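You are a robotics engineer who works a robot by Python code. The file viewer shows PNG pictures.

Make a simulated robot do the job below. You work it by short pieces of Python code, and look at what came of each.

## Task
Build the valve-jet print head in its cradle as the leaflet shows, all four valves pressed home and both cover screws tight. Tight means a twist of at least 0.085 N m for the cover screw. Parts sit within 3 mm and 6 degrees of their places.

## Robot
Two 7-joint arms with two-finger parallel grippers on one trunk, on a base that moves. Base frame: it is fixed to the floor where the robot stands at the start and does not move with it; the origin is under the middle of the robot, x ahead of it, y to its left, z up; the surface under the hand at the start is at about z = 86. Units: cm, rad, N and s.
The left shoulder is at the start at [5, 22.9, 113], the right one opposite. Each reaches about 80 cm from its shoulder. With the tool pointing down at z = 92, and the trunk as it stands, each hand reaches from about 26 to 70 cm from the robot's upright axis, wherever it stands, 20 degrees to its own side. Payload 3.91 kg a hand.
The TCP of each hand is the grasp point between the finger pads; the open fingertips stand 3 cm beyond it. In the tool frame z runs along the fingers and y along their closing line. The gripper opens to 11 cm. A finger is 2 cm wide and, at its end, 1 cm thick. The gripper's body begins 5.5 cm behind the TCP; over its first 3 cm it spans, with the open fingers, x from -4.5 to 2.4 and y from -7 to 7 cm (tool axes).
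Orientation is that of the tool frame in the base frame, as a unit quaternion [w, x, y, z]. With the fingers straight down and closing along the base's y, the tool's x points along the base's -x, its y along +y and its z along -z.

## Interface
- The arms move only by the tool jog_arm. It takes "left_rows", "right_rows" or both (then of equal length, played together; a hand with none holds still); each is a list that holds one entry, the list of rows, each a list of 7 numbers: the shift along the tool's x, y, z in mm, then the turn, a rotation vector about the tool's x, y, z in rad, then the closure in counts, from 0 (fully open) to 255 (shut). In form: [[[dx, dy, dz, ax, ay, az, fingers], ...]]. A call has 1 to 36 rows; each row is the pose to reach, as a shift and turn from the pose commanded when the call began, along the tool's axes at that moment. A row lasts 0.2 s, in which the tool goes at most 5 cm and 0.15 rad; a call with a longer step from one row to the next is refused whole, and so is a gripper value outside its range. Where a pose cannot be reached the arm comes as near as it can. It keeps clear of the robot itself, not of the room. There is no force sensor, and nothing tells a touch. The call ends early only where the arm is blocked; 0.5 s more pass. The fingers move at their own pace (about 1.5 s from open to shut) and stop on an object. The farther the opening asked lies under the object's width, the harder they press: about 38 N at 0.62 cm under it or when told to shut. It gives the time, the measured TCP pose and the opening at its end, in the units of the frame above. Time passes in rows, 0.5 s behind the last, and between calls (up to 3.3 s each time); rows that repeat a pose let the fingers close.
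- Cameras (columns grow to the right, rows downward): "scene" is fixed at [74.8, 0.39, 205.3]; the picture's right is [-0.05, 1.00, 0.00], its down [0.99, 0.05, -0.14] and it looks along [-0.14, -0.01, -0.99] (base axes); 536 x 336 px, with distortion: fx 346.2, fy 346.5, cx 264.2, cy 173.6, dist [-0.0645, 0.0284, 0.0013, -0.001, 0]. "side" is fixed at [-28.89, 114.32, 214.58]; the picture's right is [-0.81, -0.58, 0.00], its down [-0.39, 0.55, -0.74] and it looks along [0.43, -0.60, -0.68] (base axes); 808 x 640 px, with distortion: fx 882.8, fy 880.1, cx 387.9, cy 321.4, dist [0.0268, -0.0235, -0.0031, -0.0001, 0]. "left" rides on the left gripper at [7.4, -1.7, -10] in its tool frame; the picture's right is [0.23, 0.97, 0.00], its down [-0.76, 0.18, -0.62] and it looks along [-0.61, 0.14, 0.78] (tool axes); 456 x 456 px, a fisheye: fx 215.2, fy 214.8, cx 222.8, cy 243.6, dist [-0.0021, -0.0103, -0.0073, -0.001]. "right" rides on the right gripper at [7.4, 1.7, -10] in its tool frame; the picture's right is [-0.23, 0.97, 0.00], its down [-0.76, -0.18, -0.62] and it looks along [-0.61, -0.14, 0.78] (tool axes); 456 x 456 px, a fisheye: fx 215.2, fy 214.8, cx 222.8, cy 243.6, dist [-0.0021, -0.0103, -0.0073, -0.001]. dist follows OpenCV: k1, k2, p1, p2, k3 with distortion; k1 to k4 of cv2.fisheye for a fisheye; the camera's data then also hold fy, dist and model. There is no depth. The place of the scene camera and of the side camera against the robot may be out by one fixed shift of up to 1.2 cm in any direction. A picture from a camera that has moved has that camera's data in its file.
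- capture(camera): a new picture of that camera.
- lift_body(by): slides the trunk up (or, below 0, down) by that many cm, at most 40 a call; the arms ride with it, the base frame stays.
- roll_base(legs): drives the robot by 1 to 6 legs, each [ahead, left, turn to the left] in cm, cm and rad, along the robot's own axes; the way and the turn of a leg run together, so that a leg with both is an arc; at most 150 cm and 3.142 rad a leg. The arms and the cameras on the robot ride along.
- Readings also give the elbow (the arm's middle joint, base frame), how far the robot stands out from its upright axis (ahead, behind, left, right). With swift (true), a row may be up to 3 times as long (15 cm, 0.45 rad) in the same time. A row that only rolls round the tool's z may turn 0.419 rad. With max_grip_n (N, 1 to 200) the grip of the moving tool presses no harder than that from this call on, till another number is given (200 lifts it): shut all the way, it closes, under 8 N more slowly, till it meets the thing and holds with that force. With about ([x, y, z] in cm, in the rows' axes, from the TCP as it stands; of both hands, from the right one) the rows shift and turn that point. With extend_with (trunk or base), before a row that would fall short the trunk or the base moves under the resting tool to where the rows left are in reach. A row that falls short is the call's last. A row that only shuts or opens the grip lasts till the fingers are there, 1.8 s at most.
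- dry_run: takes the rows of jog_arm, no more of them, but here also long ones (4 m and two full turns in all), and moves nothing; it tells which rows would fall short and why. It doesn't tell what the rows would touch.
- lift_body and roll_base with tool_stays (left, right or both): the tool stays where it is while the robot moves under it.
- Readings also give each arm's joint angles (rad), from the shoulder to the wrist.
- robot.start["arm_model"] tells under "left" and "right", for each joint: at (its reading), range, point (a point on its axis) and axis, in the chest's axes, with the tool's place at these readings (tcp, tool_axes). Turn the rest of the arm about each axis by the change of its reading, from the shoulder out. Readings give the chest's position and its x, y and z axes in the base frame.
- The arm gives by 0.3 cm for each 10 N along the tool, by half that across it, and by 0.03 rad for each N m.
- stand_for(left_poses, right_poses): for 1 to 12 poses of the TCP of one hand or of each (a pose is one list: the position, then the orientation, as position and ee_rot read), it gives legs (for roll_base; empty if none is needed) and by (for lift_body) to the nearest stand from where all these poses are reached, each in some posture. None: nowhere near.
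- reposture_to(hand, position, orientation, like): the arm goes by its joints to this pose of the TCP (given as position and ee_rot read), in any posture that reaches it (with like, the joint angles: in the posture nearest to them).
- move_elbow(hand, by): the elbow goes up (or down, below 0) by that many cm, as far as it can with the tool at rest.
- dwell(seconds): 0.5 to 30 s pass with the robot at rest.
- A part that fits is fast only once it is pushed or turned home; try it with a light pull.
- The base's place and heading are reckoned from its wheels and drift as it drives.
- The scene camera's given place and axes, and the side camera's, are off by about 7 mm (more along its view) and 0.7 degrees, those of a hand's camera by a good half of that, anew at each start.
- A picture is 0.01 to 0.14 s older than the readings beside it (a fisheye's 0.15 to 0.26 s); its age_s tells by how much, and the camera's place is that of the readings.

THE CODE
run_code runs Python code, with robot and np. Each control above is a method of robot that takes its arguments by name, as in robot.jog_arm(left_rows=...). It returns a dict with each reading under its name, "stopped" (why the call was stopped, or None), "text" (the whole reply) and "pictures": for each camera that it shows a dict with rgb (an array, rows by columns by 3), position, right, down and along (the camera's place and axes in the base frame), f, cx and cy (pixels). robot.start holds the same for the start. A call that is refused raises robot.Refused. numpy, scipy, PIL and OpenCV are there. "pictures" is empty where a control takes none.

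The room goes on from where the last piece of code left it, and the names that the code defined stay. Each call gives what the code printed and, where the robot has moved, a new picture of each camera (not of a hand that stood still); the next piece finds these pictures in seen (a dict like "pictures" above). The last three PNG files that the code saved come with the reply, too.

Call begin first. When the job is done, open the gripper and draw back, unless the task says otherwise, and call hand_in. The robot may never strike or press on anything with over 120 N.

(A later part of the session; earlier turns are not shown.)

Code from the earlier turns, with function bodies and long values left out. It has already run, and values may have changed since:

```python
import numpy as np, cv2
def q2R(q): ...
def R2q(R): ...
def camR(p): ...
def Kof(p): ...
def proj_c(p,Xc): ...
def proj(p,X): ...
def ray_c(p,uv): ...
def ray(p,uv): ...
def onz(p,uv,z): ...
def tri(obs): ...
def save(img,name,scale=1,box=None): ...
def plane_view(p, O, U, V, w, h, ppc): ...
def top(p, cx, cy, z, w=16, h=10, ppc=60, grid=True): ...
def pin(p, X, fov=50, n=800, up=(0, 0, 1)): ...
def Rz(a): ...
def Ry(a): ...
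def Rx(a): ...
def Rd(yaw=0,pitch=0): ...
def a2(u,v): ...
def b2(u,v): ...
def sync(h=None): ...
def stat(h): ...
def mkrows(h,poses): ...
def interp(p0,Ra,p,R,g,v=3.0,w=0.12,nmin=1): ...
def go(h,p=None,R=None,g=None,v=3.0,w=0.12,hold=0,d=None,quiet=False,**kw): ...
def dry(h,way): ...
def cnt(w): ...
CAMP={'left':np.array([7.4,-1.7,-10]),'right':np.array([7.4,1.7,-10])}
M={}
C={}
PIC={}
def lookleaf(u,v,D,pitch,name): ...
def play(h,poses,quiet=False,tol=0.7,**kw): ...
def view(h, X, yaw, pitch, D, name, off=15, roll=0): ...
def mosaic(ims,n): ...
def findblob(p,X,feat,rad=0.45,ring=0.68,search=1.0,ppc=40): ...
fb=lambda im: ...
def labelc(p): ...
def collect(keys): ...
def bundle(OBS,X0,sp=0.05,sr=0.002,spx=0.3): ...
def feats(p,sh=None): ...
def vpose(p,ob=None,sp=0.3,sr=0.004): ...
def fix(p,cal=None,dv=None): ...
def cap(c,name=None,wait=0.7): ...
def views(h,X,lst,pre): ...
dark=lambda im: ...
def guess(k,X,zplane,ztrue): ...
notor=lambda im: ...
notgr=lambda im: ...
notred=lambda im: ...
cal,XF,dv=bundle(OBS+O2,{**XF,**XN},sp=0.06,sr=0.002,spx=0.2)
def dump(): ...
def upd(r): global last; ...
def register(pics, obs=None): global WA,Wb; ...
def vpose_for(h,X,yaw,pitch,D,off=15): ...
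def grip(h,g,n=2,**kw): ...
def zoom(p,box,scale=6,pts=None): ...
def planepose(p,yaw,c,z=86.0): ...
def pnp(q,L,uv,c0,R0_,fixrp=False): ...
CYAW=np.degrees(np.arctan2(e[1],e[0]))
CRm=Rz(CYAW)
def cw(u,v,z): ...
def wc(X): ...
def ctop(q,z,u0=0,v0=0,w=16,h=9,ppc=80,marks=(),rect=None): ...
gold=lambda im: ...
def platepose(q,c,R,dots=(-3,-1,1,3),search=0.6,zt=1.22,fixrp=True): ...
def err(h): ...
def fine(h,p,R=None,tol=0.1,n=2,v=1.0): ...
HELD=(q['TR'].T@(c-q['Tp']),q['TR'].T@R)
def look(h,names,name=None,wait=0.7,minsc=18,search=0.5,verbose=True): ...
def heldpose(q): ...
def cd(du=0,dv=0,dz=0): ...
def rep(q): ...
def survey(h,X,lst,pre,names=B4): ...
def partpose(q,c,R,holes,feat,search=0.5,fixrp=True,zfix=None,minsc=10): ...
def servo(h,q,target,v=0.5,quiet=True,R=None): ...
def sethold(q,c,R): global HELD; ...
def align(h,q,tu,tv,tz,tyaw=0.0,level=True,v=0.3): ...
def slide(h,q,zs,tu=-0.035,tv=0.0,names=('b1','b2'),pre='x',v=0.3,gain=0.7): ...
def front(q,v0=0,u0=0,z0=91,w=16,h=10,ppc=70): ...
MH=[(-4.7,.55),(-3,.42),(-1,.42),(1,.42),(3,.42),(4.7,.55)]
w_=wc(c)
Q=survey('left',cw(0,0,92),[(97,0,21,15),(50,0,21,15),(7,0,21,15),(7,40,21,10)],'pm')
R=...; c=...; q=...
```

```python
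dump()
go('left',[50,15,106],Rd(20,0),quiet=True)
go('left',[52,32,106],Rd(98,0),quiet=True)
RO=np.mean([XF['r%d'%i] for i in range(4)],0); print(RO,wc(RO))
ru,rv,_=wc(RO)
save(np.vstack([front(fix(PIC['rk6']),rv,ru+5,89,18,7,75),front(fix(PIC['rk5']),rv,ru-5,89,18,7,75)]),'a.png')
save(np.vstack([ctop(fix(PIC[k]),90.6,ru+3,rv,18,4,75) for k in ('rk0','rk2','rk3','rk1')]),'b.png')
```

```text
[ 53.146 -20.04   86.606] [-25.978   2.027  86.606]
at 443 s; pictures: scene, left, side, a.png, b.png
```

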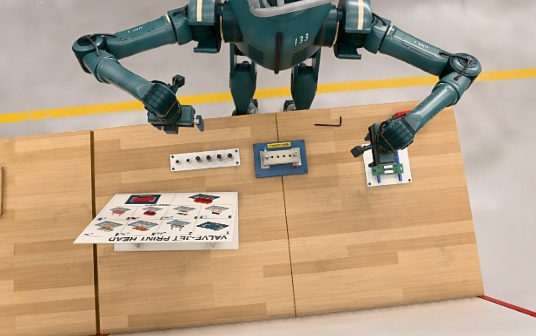

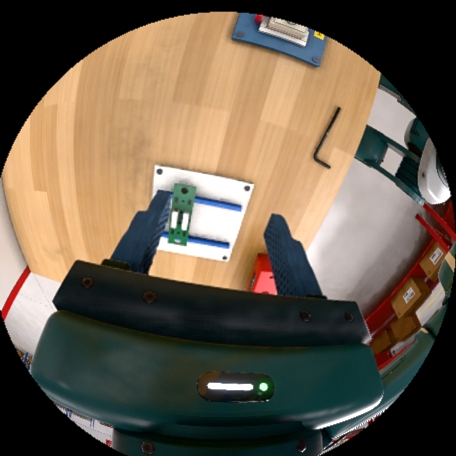

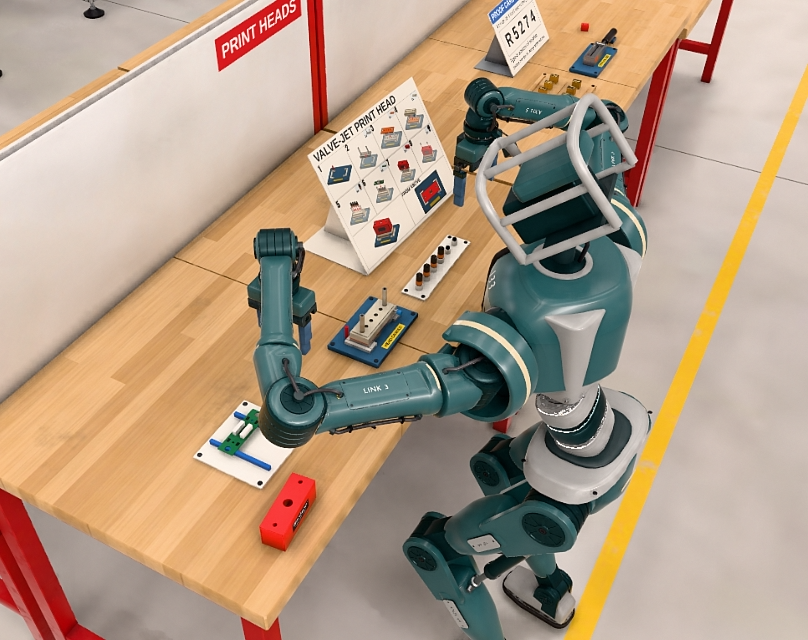

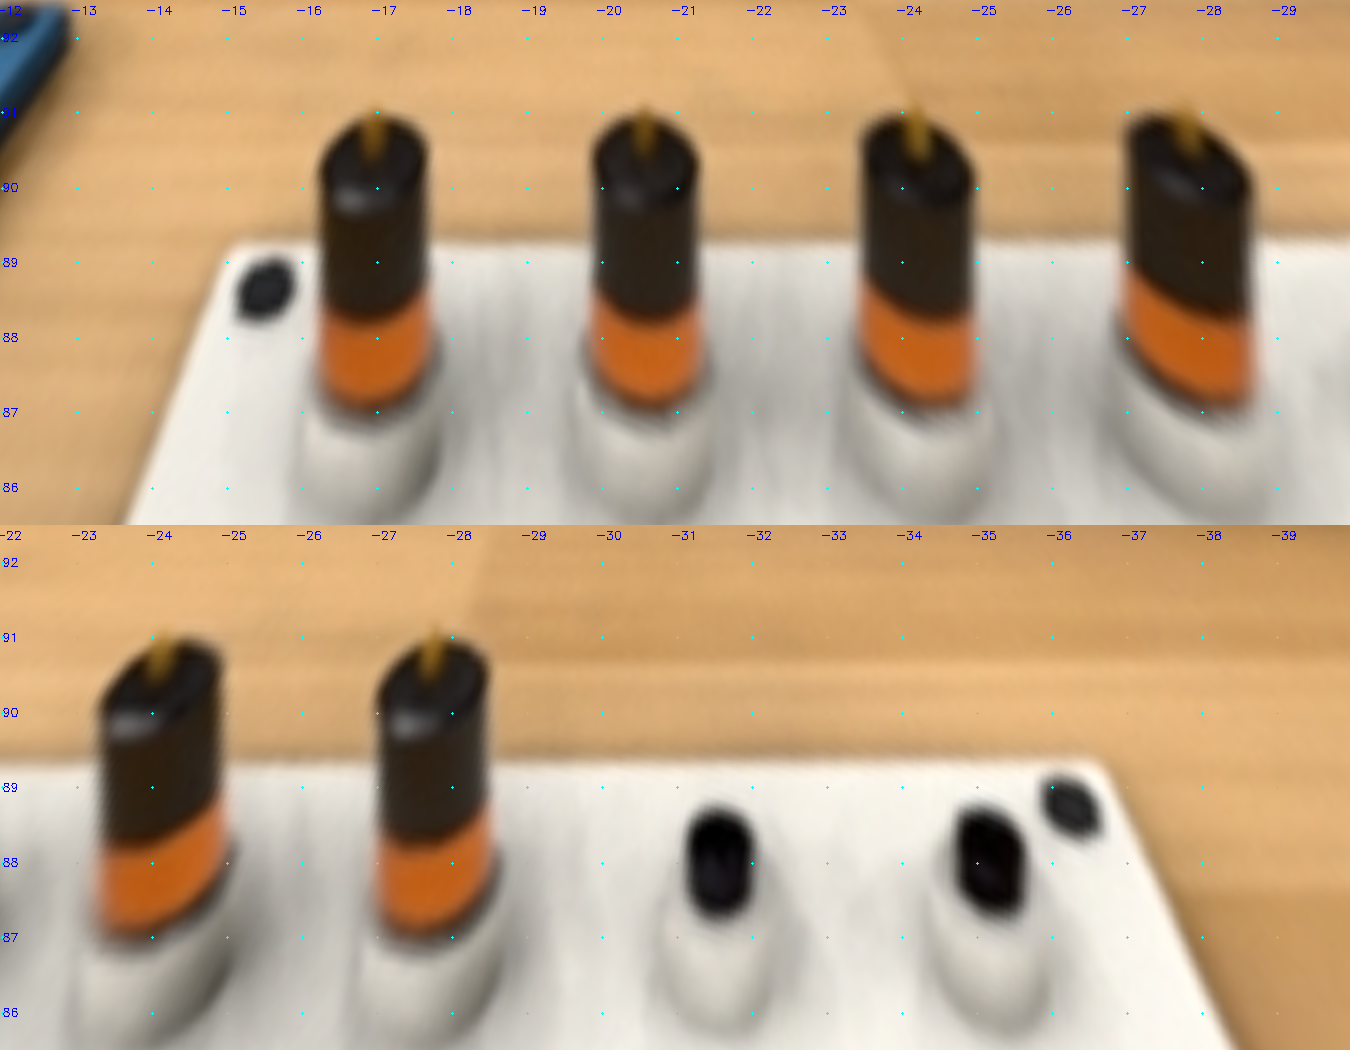

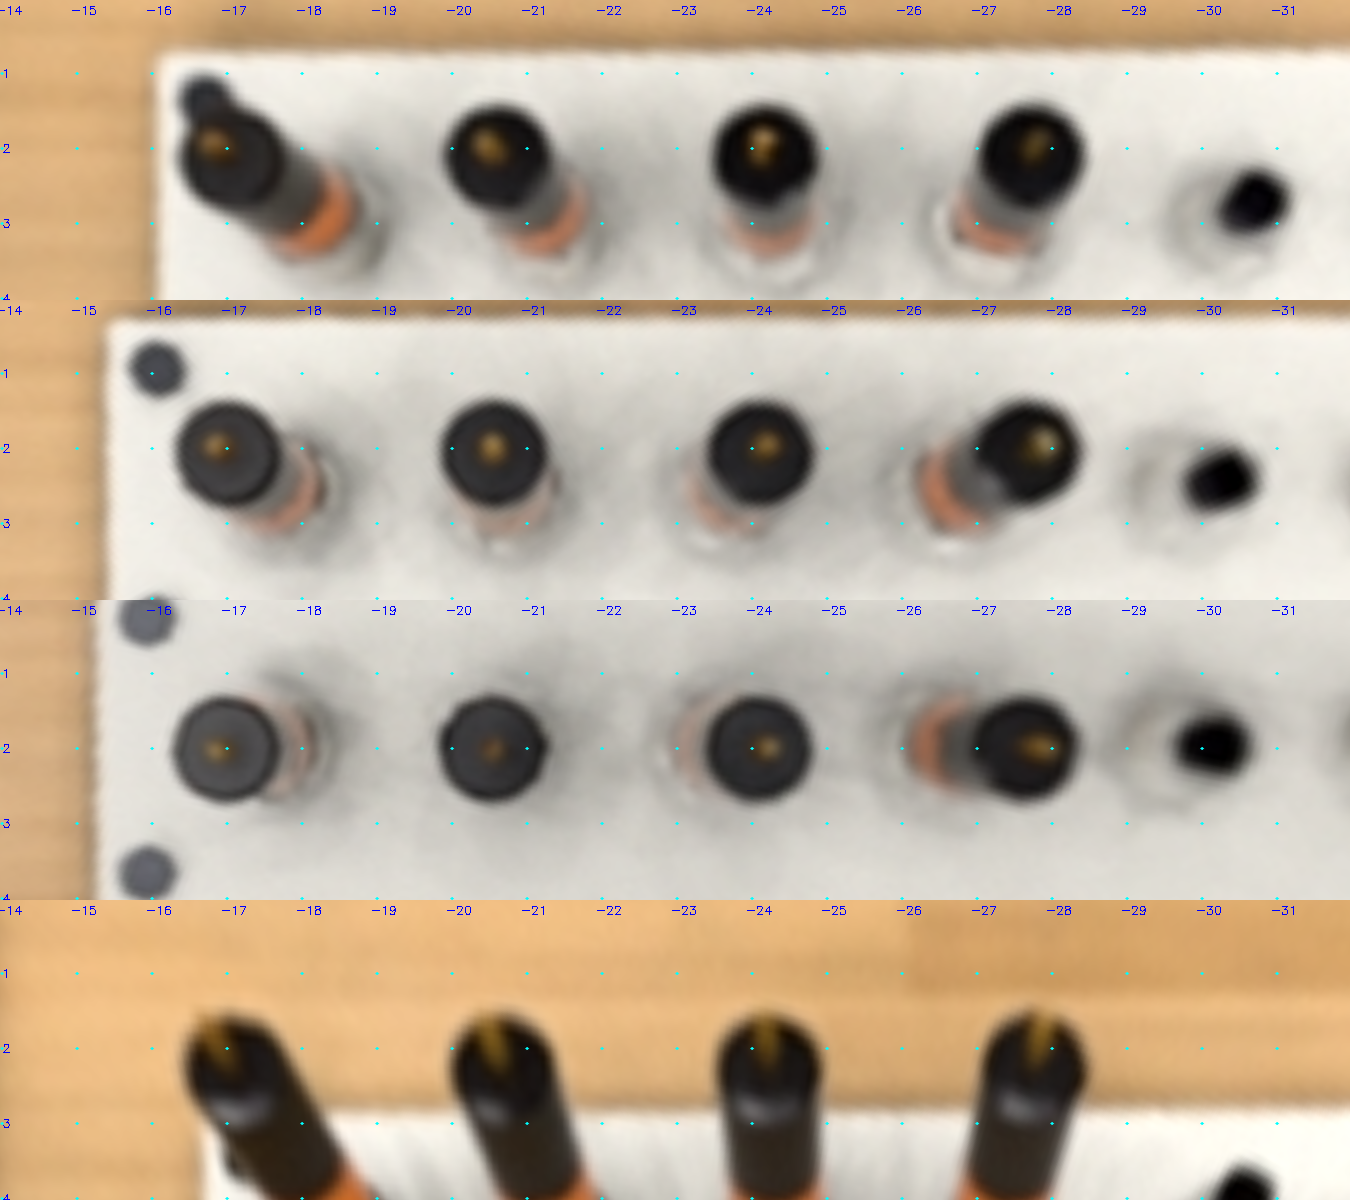

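```python
RV=Rd(CYAW-180,0)
VU=[-16.95,-20.55,-24.15,-27.75]
sync('right')
go('right',[50,-16,104],Rd(-40,0),g=cnt(3.2),quiet=True)
go('right',cw(VU[0],2.03,99),RV,quiet=True)
go('right',cw(VU[0],2.03,95),v=1.0)
q=look('right',['r0','r3'],'v0',search=0.7); print(wc(q['Tp']))
save(np.vstack([ctop(q,90.35,-19,2,14,6,80,marks=[(u,2.03,.7) for u in VU]),ctop(q,86.6,-19,2,14,6,80)]),'a.png')
```

```text
right t 447.7 meas [ 51.912 -11.388  95.03 ] err [-0.07  -0.301  0.03 ] rot err deg [-0.086  0.076  0.11 ] gap 3.19 stop None
look ['r0', 'r3'] dv [-0.072  0.052 -0.053] [ 0.011  0.003 -0.045] res [-0.05  0.18  0.01 -0.21]
[-17.188   2.205  95.017]
at 448 s; pictures: scene, right, side, a.png
```

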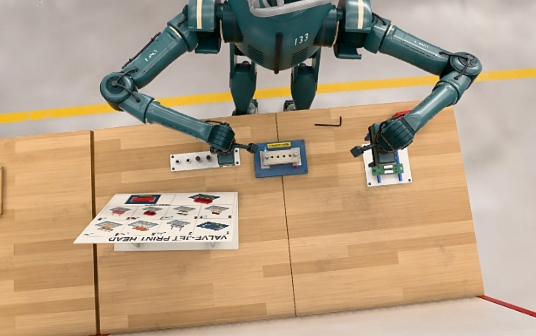

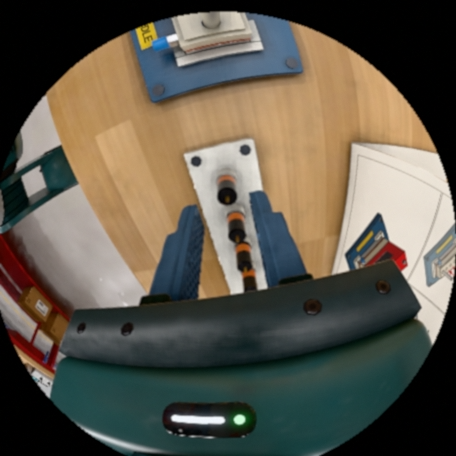

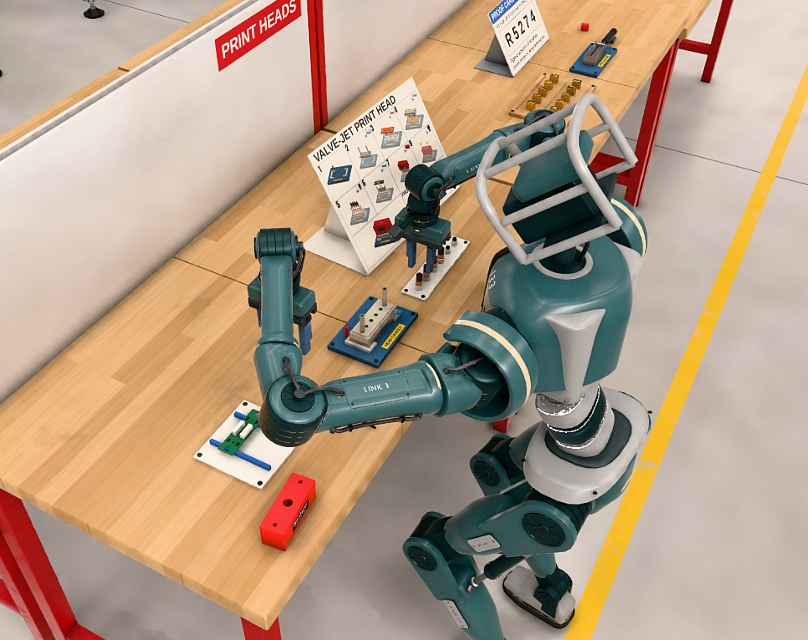

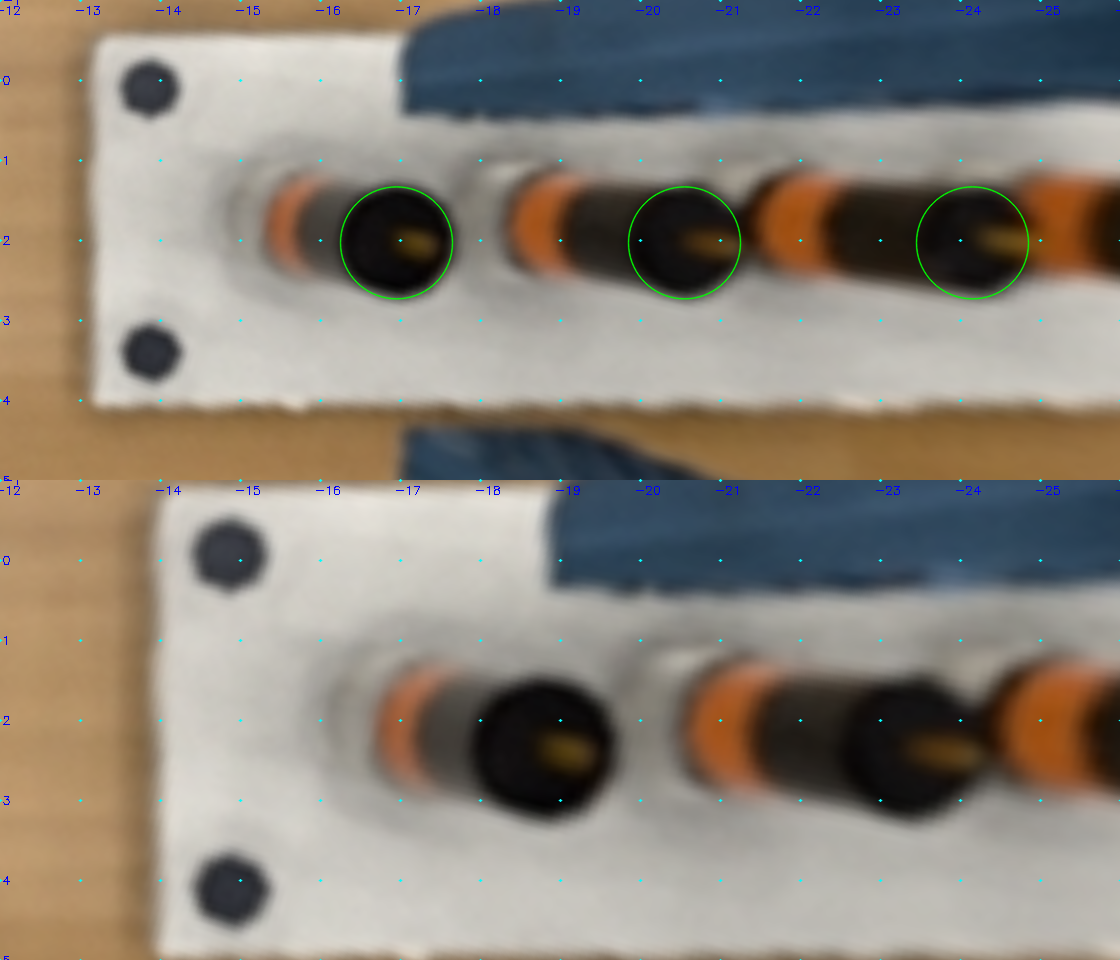

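```python
def approach(h,q,X,zs,names,pre,gain=0.9,v=0.6):
    for i,z in enumerate(zs):
        d=np.array([X[0],X[1],z])-q['Tp']; d[:2]*=gain
        go(h,d=d,v=v,quiet=True); q=look(h,names,pre+str(i),verbose=False); print('tcp',wc(q['Tp']),'err',*err(h))
    return q
q=approach('right',q,cw(VU[0],2.03,0),[92.5,91.3],['r0','r3'],'va')
grip('right',255,max_grip_n=200); upd(robot.dwell(seconds=1)); stat('right')
q=look('right',['r0','r3'],'vb'); print(wc(q['Tp'])); qg=q
go('right',d=[0,0,1.5],v=0.3)
go('right',d=[0,0,3],v=1)
q=look('right',['r0','r3'],'vc'); print(wc(q['Tp']))
save(np.hstack([zoom(PIC[k],(180,160,280,280),4) for k in ('va1','vb','vc')]),'a.png')
```

```text
tcp [-16.902   2.074  92.61 ] err [-0.149 -0.224  0.207] [-0.086  0.076  0.11 ]
tcp [-17.033   2.023  91.167] err [-0.183 -0.236  0.097] [-0.086  0.076 -0.051]
right t 453.1 meas [ 51.983 -11.118  91.28 ] err [-0.173 -0.226  0.107] rot err deg [-0.076 -0.086  0.11 ] gap 1.33 stop None
right t 454.1 meas [ 51.983 -11.118  91.28 ] err [-0.173 -0.226  0.107] rot err deg [-0.086  0.076  0.11 ] gap 1.33 stop None
look ['r0', 'r3'] dv [ 0.02  -0.046 -0.109] [-0.009 -0.03  -0.06 ] res [-0.1   0.21  0.09 -0.22]
[-17.029   2.021  91.171]
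right t 456.1 meas [ 52.223 -11.038  92.79 ] err [ 0.067 -0.146  0.117] rot err deg [-0.076 -0.086  0.11 ] gap 1.33 stop None
right t 457.2 meas [ 51.982 -11.218  95.74 ] err [-0.173 -0.326  0.067] rot err deg [-0.086  0.076 -0.051] gap 1.33 stop None
look ['r0', 'r3'] dv [ 0.032  0.089 -0.054] [ 0.022 -0.025 -0.058] res [-0.01  0.2   0.   -0.25]
[-16.985   2.012  95.666]
at 458 s; pictures: scene, right, side, a.png
```

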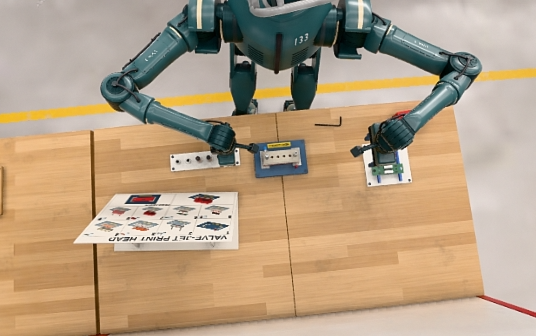

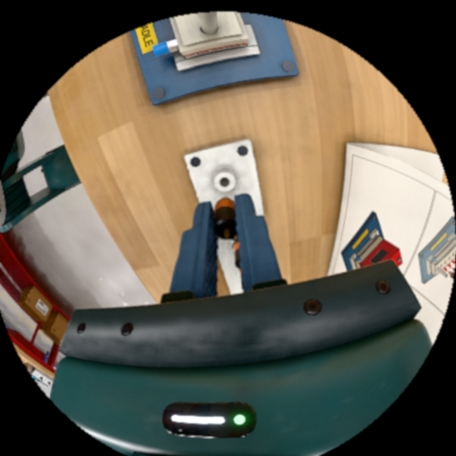

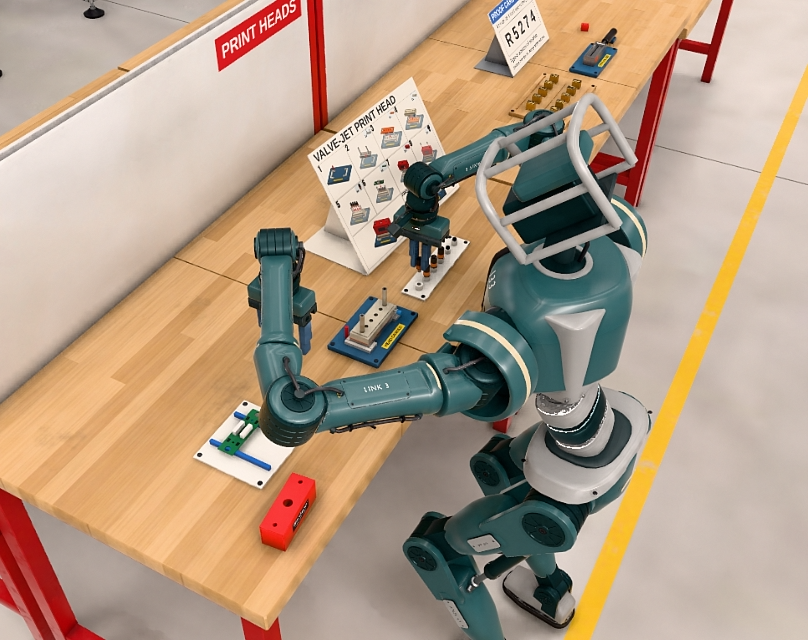

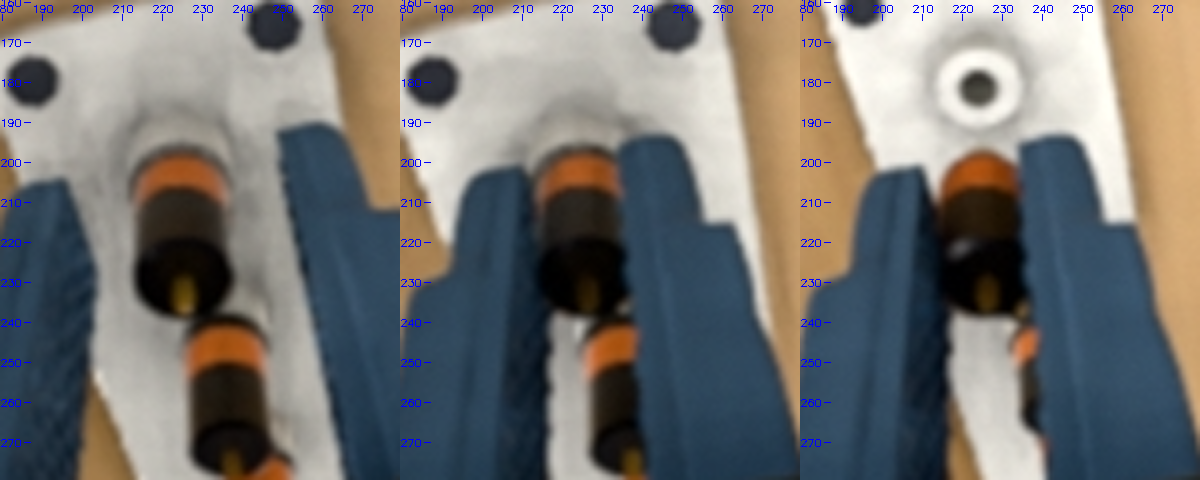

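```python
def valvehold(qg,u,v=2.03):
    global HELD
    c=cw(u,v,87.55); HELD=(qg['TR'].T@(c-qg['Tp']),qg['TR'].T@CRm); print('held',HELD[0])
valvehold(qg,VU[0])
go('right',d=[0,0,6],v=2,quiet=True)
go('right',cw(-6,0,110),v=2.5,quiet=True)
Rl=Rd(CYAW,-90); pl=cw(-6+17,0,106)-Rl@CAMP['left']; print(pl)
dry('left',[(pl+[0,12,3],Rl),(pl,Rl)])
```

```text
held [ 0.084 -0.006  3.621]
[50.003  6.757 98.6  ]
every row is in reach
at 460 s; pictures: scene, right, side
```

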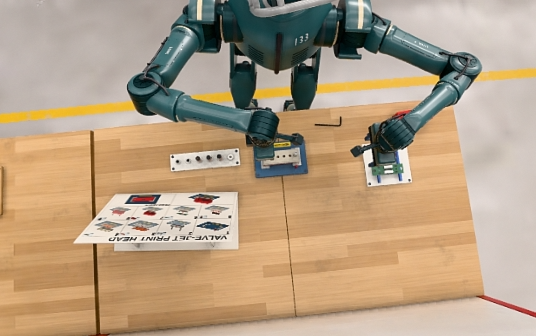

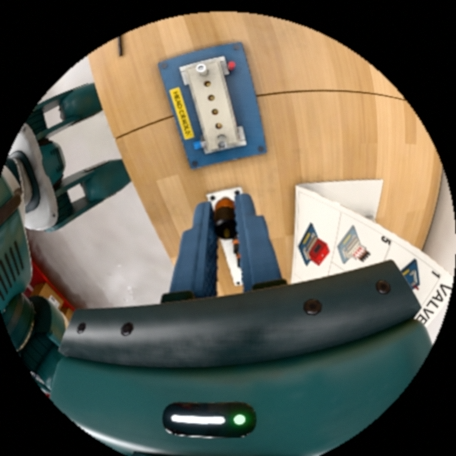

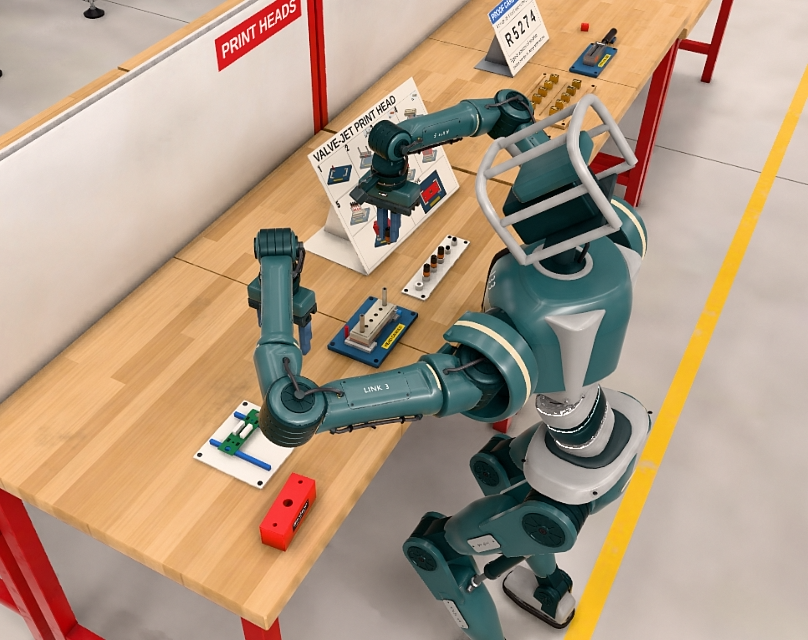

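```python
go('left',pl+[0,12,3],Rl,g=0,quiet=True)
go('left',pl,v=2)
ql=look('left',[],'vside')
X=M['right'][0]+M['right'][1]@HELD[0]; print(X,wc(X))
def sideview(q,X,w=6,h=7,ppc=130,U=None):
    a=X-q['position']; a[2]=0; a/=np.linalg.norm(a); U=np.cross(a,[0,0,1]) if U is None else U
    im=plane_view(q,X,U,[0,0,-1],w,h,ppc).copy(); H,W=im.shape[:2]
    for i in np.arange(-int(w/2)-.5,w/2,.5):
        for j in np.arange(-int(h/2)-.5,h/2,.5): cv2.circle(im,(int(W/2+i*ppc),int(H/2-j*ppc)),3 if i==0 and j==0 else 1,(0,255,255),-1)
    return im
save(sideview(ql,X),'a.png')
```

```text
left t 465.4 meas [49.857  6.934 98.64 ] err [-0.146  0.177  0.04 ] rot err deg [-0.168 -0.068  0.197] gap 10.96 stop None
[ 52.37   -0.051 106.289] [ -6.055   0.227 106.289]
at 466 s; pictures: scene, left, side, a.png
```

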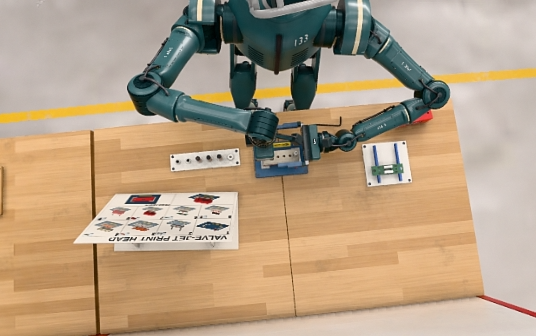

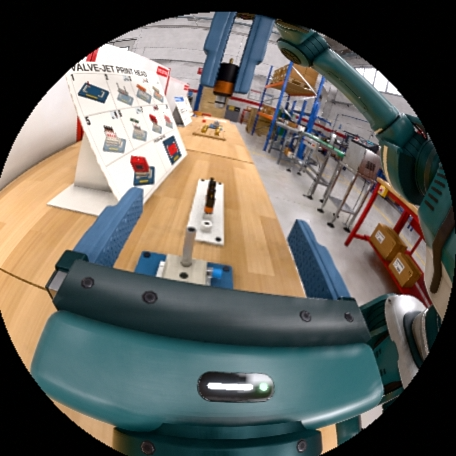

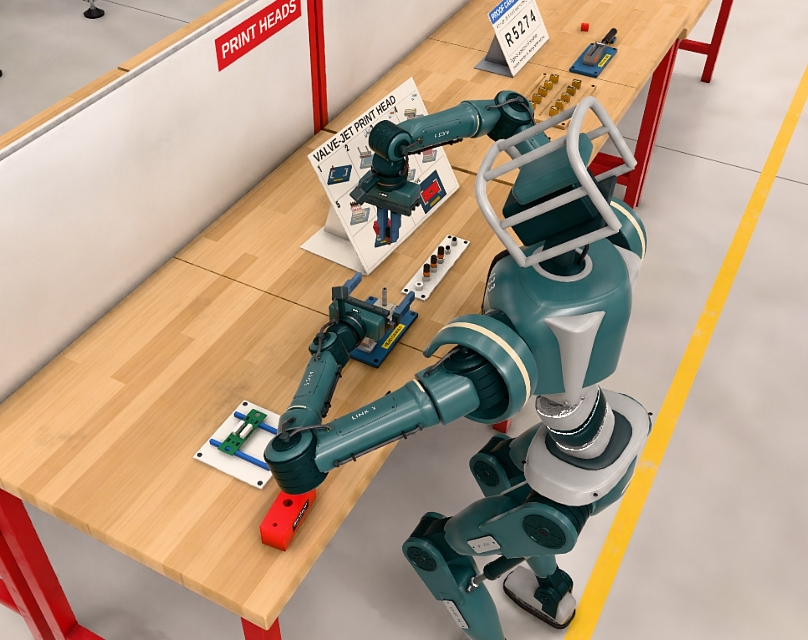

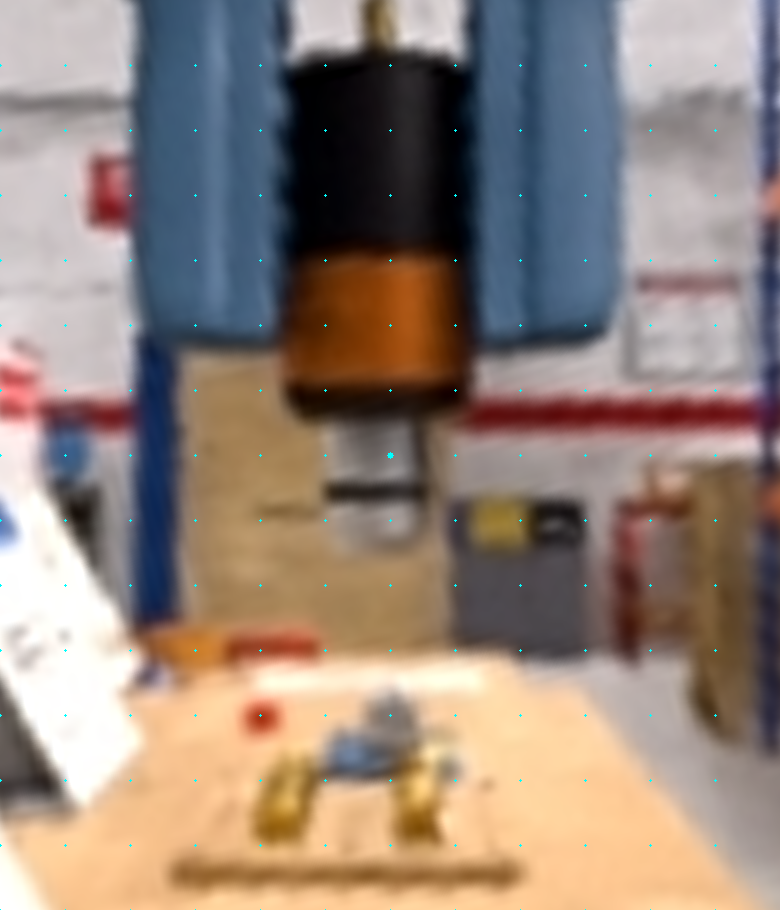

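```python
go('left',d=[0,12,4],v=2,quiet=True)
go('left',[52,34,108],Rd(98,-30),quiet=True)
def seat(i): u=[-3,-1,1,3][i]; return u+0.035,0.025-0.006*u
tu,tv=seat(0)
go('right',cw(tu,tv,101),v=2,quiet=True)
go('right',cw(tu,tv,98),v=0.6,quiet=True)
q=look('right',['b0','b3'],'vi0'); rep(q)
q=slide('right',q,[93.2,92.3,91.8],tu,tv,('b0','b3'),'vi',gain=0.85)
def seatview(q):
    w_=wc(heldpose(q)[0])
    return np.vstack([ctop(q,90.43,1,0,14,4,90,marks=[(*seat(i),.42) for i in range(4)]),ctop(q,w_[2]+2.8,1,0,14,4,90,marks=[(w_[0],w_[1],.7)])])
save(seatview(q),'a.png')
```

```text
look ['b0', 'b3'] dv [ 0.027 -0.077 -0.047] [-0.04   0.    -0.061] res [-0.01  0.13 -0.   -0.09]
held part in cradle frame [-3.05   0.151 94.411] [-0.002  0.027  0.033]
held part in cradle frame [-3.003 -0.045 93.201] [ 0.118 -0.002  0.052]
   err [ 0.037 -0.179  0.061] [-0.086  0.076  0.11 ]
held part in cradle frame [-2.964  0.085 92.269] [-0.    -0.012  0.044]
   err [-0.025 -0.161 -0.018] [-0.086  0.076 -0.051]
held part in cradle frame [-2.972  0.048 91.825] [0.118 0.016 0.076]
   err [ 0.049 -0.145  0.091] [-0.086  0.076  0.11 ]
at 479 s; pictures: scene, right, left, side, a.png
```

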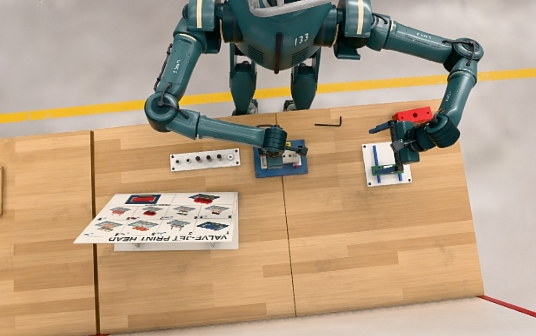

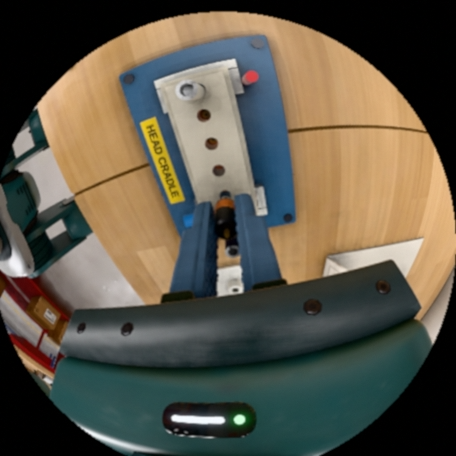

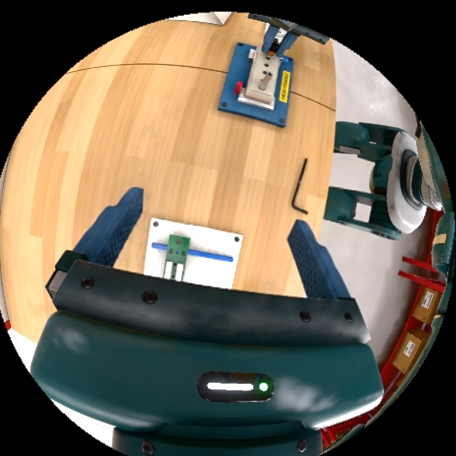

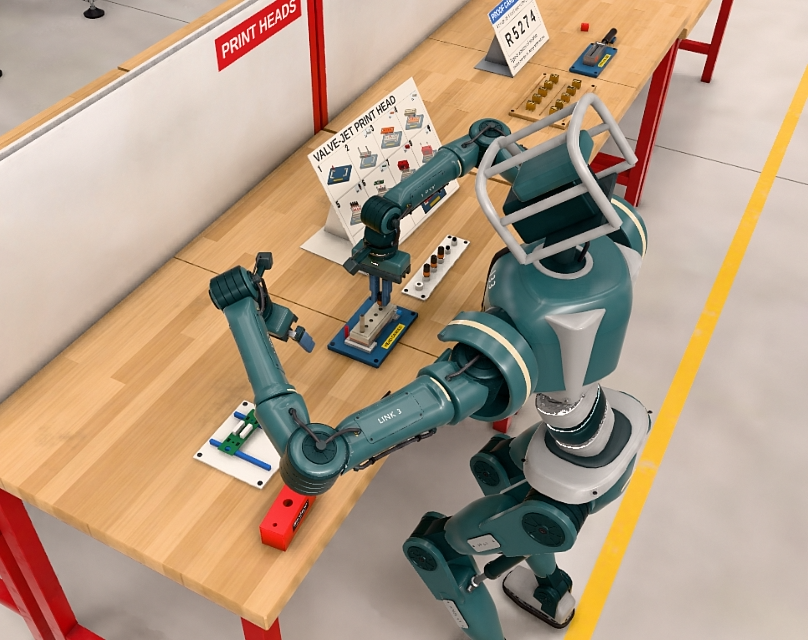

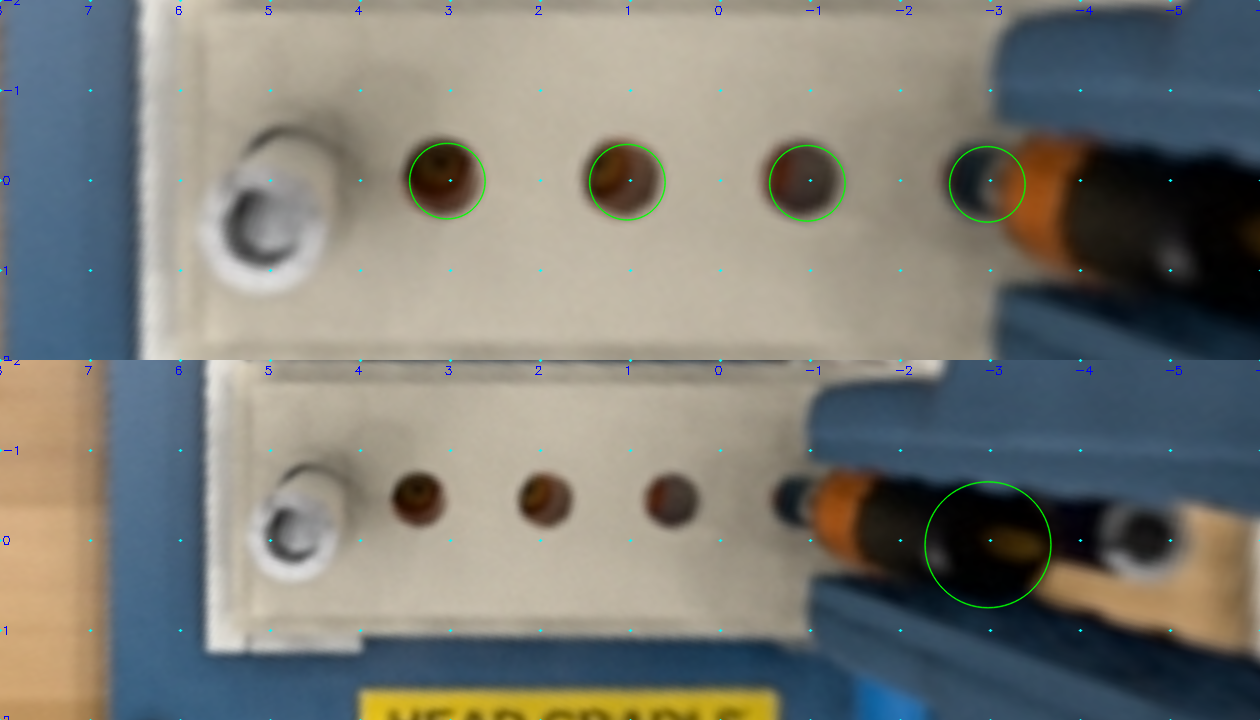

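```python
tu+=0.05; tv-=0.03
q=slide('right',q,[91.55],tu,tv,('b0','b3'),'vj',gain=0.9,v=0.15)
im1=seatview(q)[:360]
q=slide('right',q,[91.1],tu,tv,('b0','b3'),'vk',gain=0.5,v=0.12)
save(np.vstack([im1,seatview(q)]),'a.png')
```

```text
held part in cradle frame [-2.882 -0.059 91.506] [0.123 0.007 0.057]
   err [ 0.085 -0.18   0.076] [-0.086  0.076  0.11 ]
held part in cradle frame [-2.944  0.072 91.211] [ 0.012 -0.063 -0.038]
   err [-0.022 -0.159  0.142] [ 0.    -0.    -0.051]
at 482 s; pictures: scene, right, side, a.png
```

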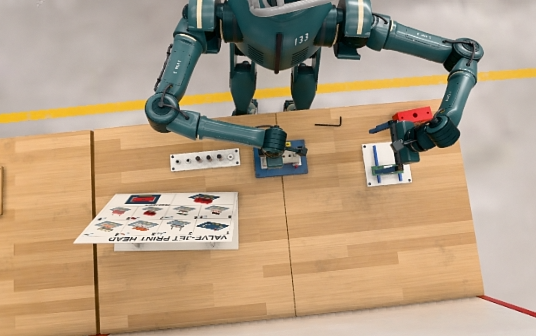

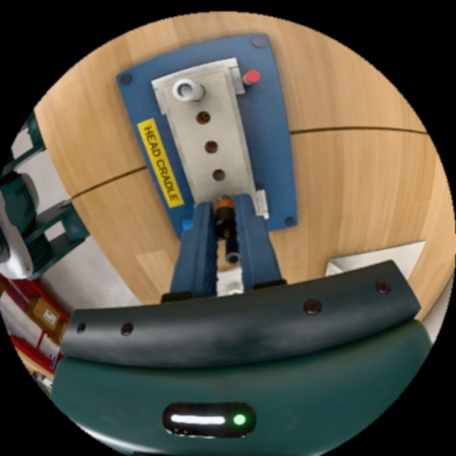

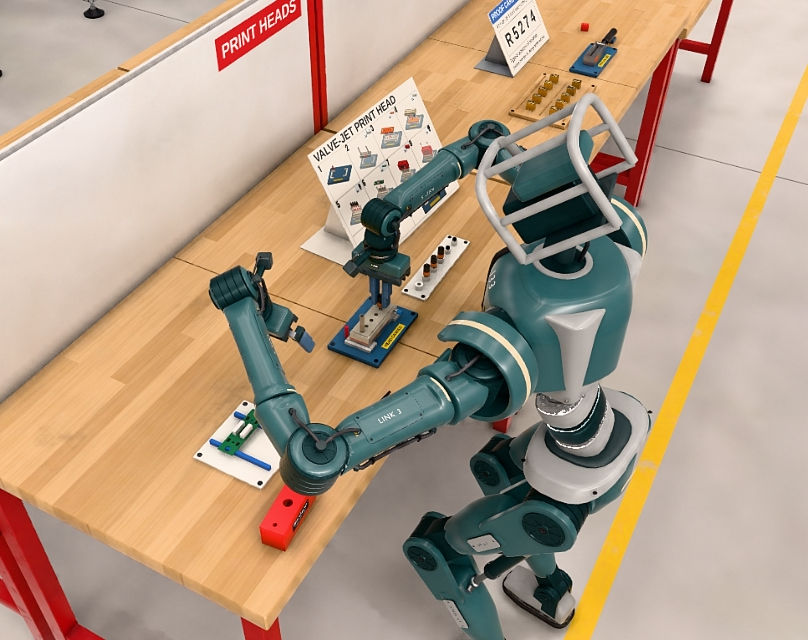

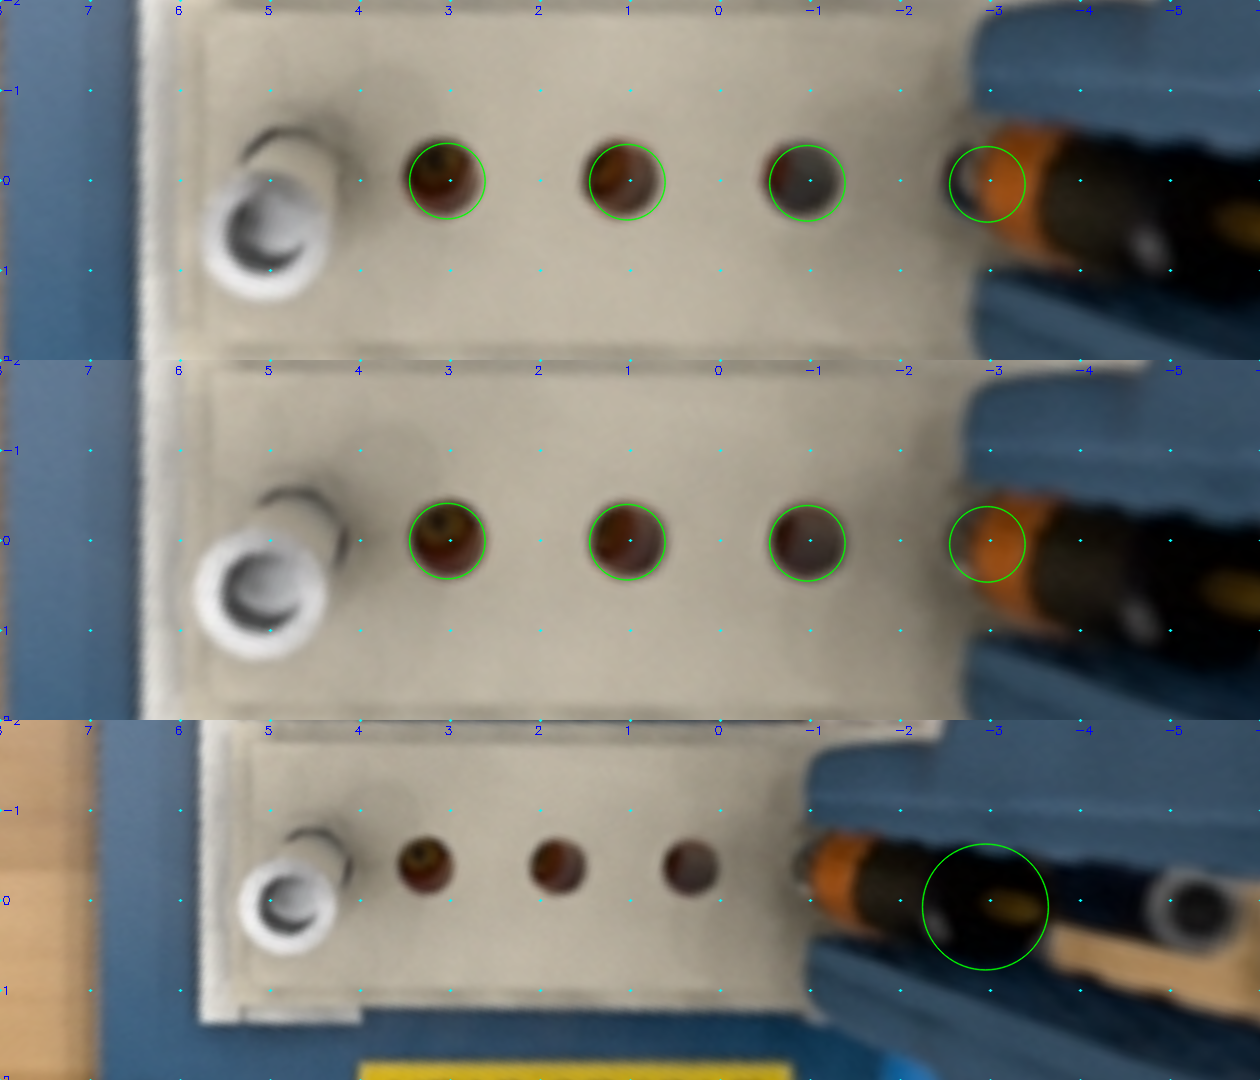

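```python
def pinpos(q):
    # gold pin centre in the picture (in-hand check)
    im=q['rgb'][222:245,216:238].astype(float); s=np.clip(im[...,0]-im[...,2]-15,0,None); yy,xx=np.mgrid[222:245,216:238]
    return np.array([(s*xx).sum(),(s*yy).sum()])/s.sum()
def band(q):
    im=q['rgb'][190:215,220:229].astype(float); s=np.clip(im[...,0]-im[...,2]-35,0,None); yy,xx=np.mgrid[190:215,220:229]
    return (s*yy).sum()/s.sum()
def press(h,steps,names,pre,v=0.1):
    for i,dz in enumerate(steps):
        go(h,d=[0,0,-dz],v=v,quiet=True,tol=1.6); q=look(h,names,pre+str(i),verbose=False)
        w_=wc(heldpose(q)[0]); print('cmd z %.2f'%C[h][0][2],'seen',w_,'lag %.2f'%(q['Tp'][2]-C[h][0][2]),'read err',*err(h),'pin',pinpos(q),'band %.2f'%band(q))
    return q
print(pinpos(fix(PIC['vc'])),band(fix(PIC['vc'])))
q=press('right',[0.25]*4,('b0','b3'),'vp')
save(seatview(q),'a.png')
```

```text
[230.677 237.586] 202.6269130015166
cmd z 94.49 seen [-2.942  0.064 91.032] lag 0.17 read err [-0.022 -0.099  0.232] [-0.162 -0.01  -0.051] pin [224.092 238.034] band 202.51
cmd z 94.24 seen [-2.943  0.066 90.89 ] lag 0.27 read err [-0.042 -0.109  0.252] [-0.162 -0.01  -0.051] pin [224.745 236.976] band 202.65
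cmd z 93.99 seen [-2.947  0.047 90.814] lag 0.45 read err [ 0.058 -0.189  0.582] [-0.162 -0.01  -0.051] pin [225.252 236.086] band 202.57
cmd z 93.74 seen [-2.943  0.066 90.695] lag 0.58 read err [-0.062 -0.189  0.602] [-0.151 -0.172 -0.051] pin [225.796 234.884] band 202.66
at 488 s; pictures: scene, right, side, a.png
```

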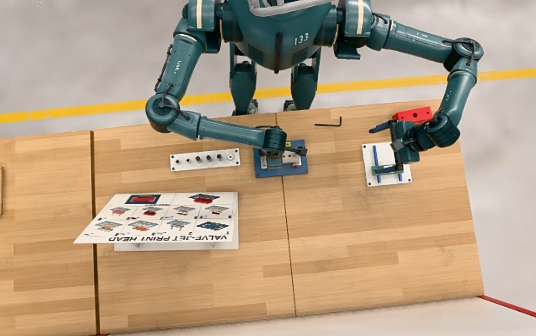

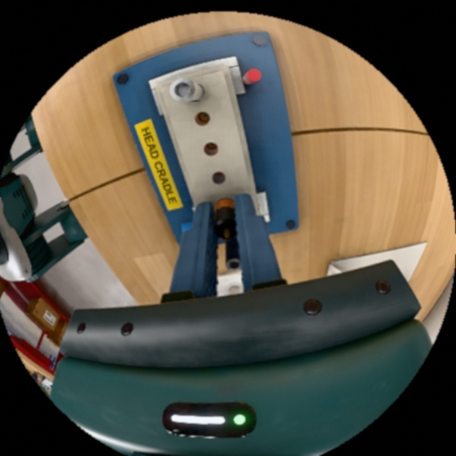

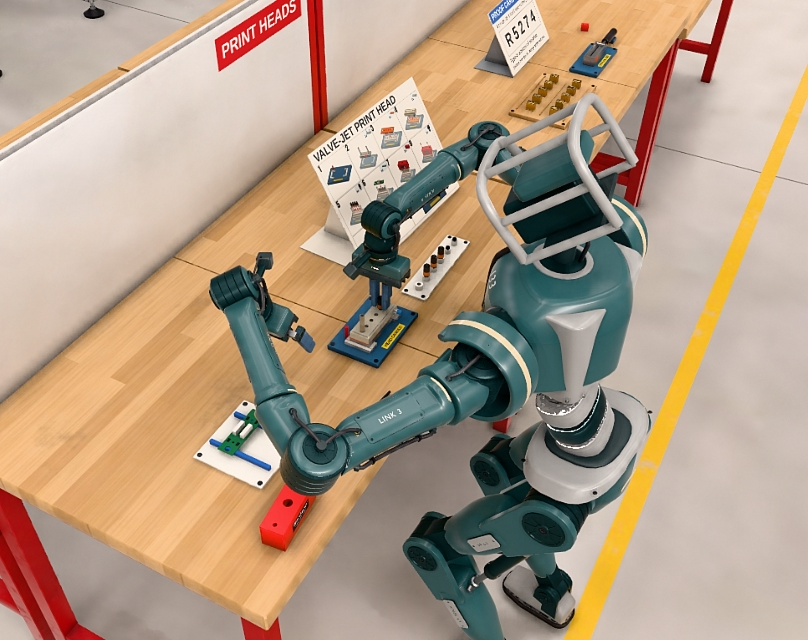

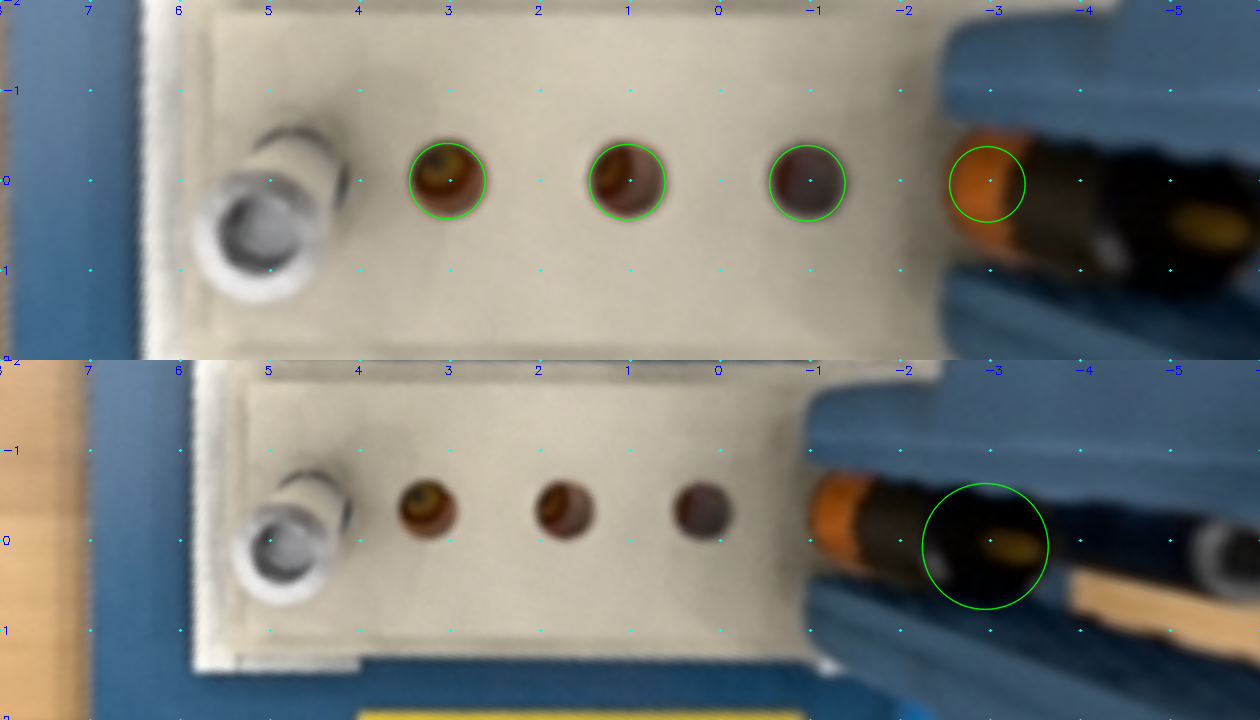

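```python
q=press('right',[0.2]*4,('b0','b3'),'vq')
save(seatview(q),'a.png')
```

```text
cmd z 93.54 seen [-2.942  0.071 90.45 ] lag 0.53 read err [-0.082 -0.289  0.632] [-0.151 -0.172 -0.051] pin [226.303 233.555] band 202.64
cmd z 93.34 seen [-2.934  0.052 90.287] lag 0.57 read err [ 0.078 -0.179  0.622] [-0.151 -0.172 -0.051] pin [226.234 233.761] band 202.64
cmd z 93.14 seen [-2.929  0.043 90.287] lag 0.77 read err [ 0.078 -0.169  0.812] [-0.151 -0.172 -0.051] pin [226.344 233.599] band 202.62
cmd z 92.94 seen [-2.922  0.033 90.279] lag 0.96 read err [ 0.078 -0.159  1.012] [-0.151 -0.172 -0.051] pin [226.22  233.688] band 202.63
at 493 s; pictures: scene, right, side, a.png
```

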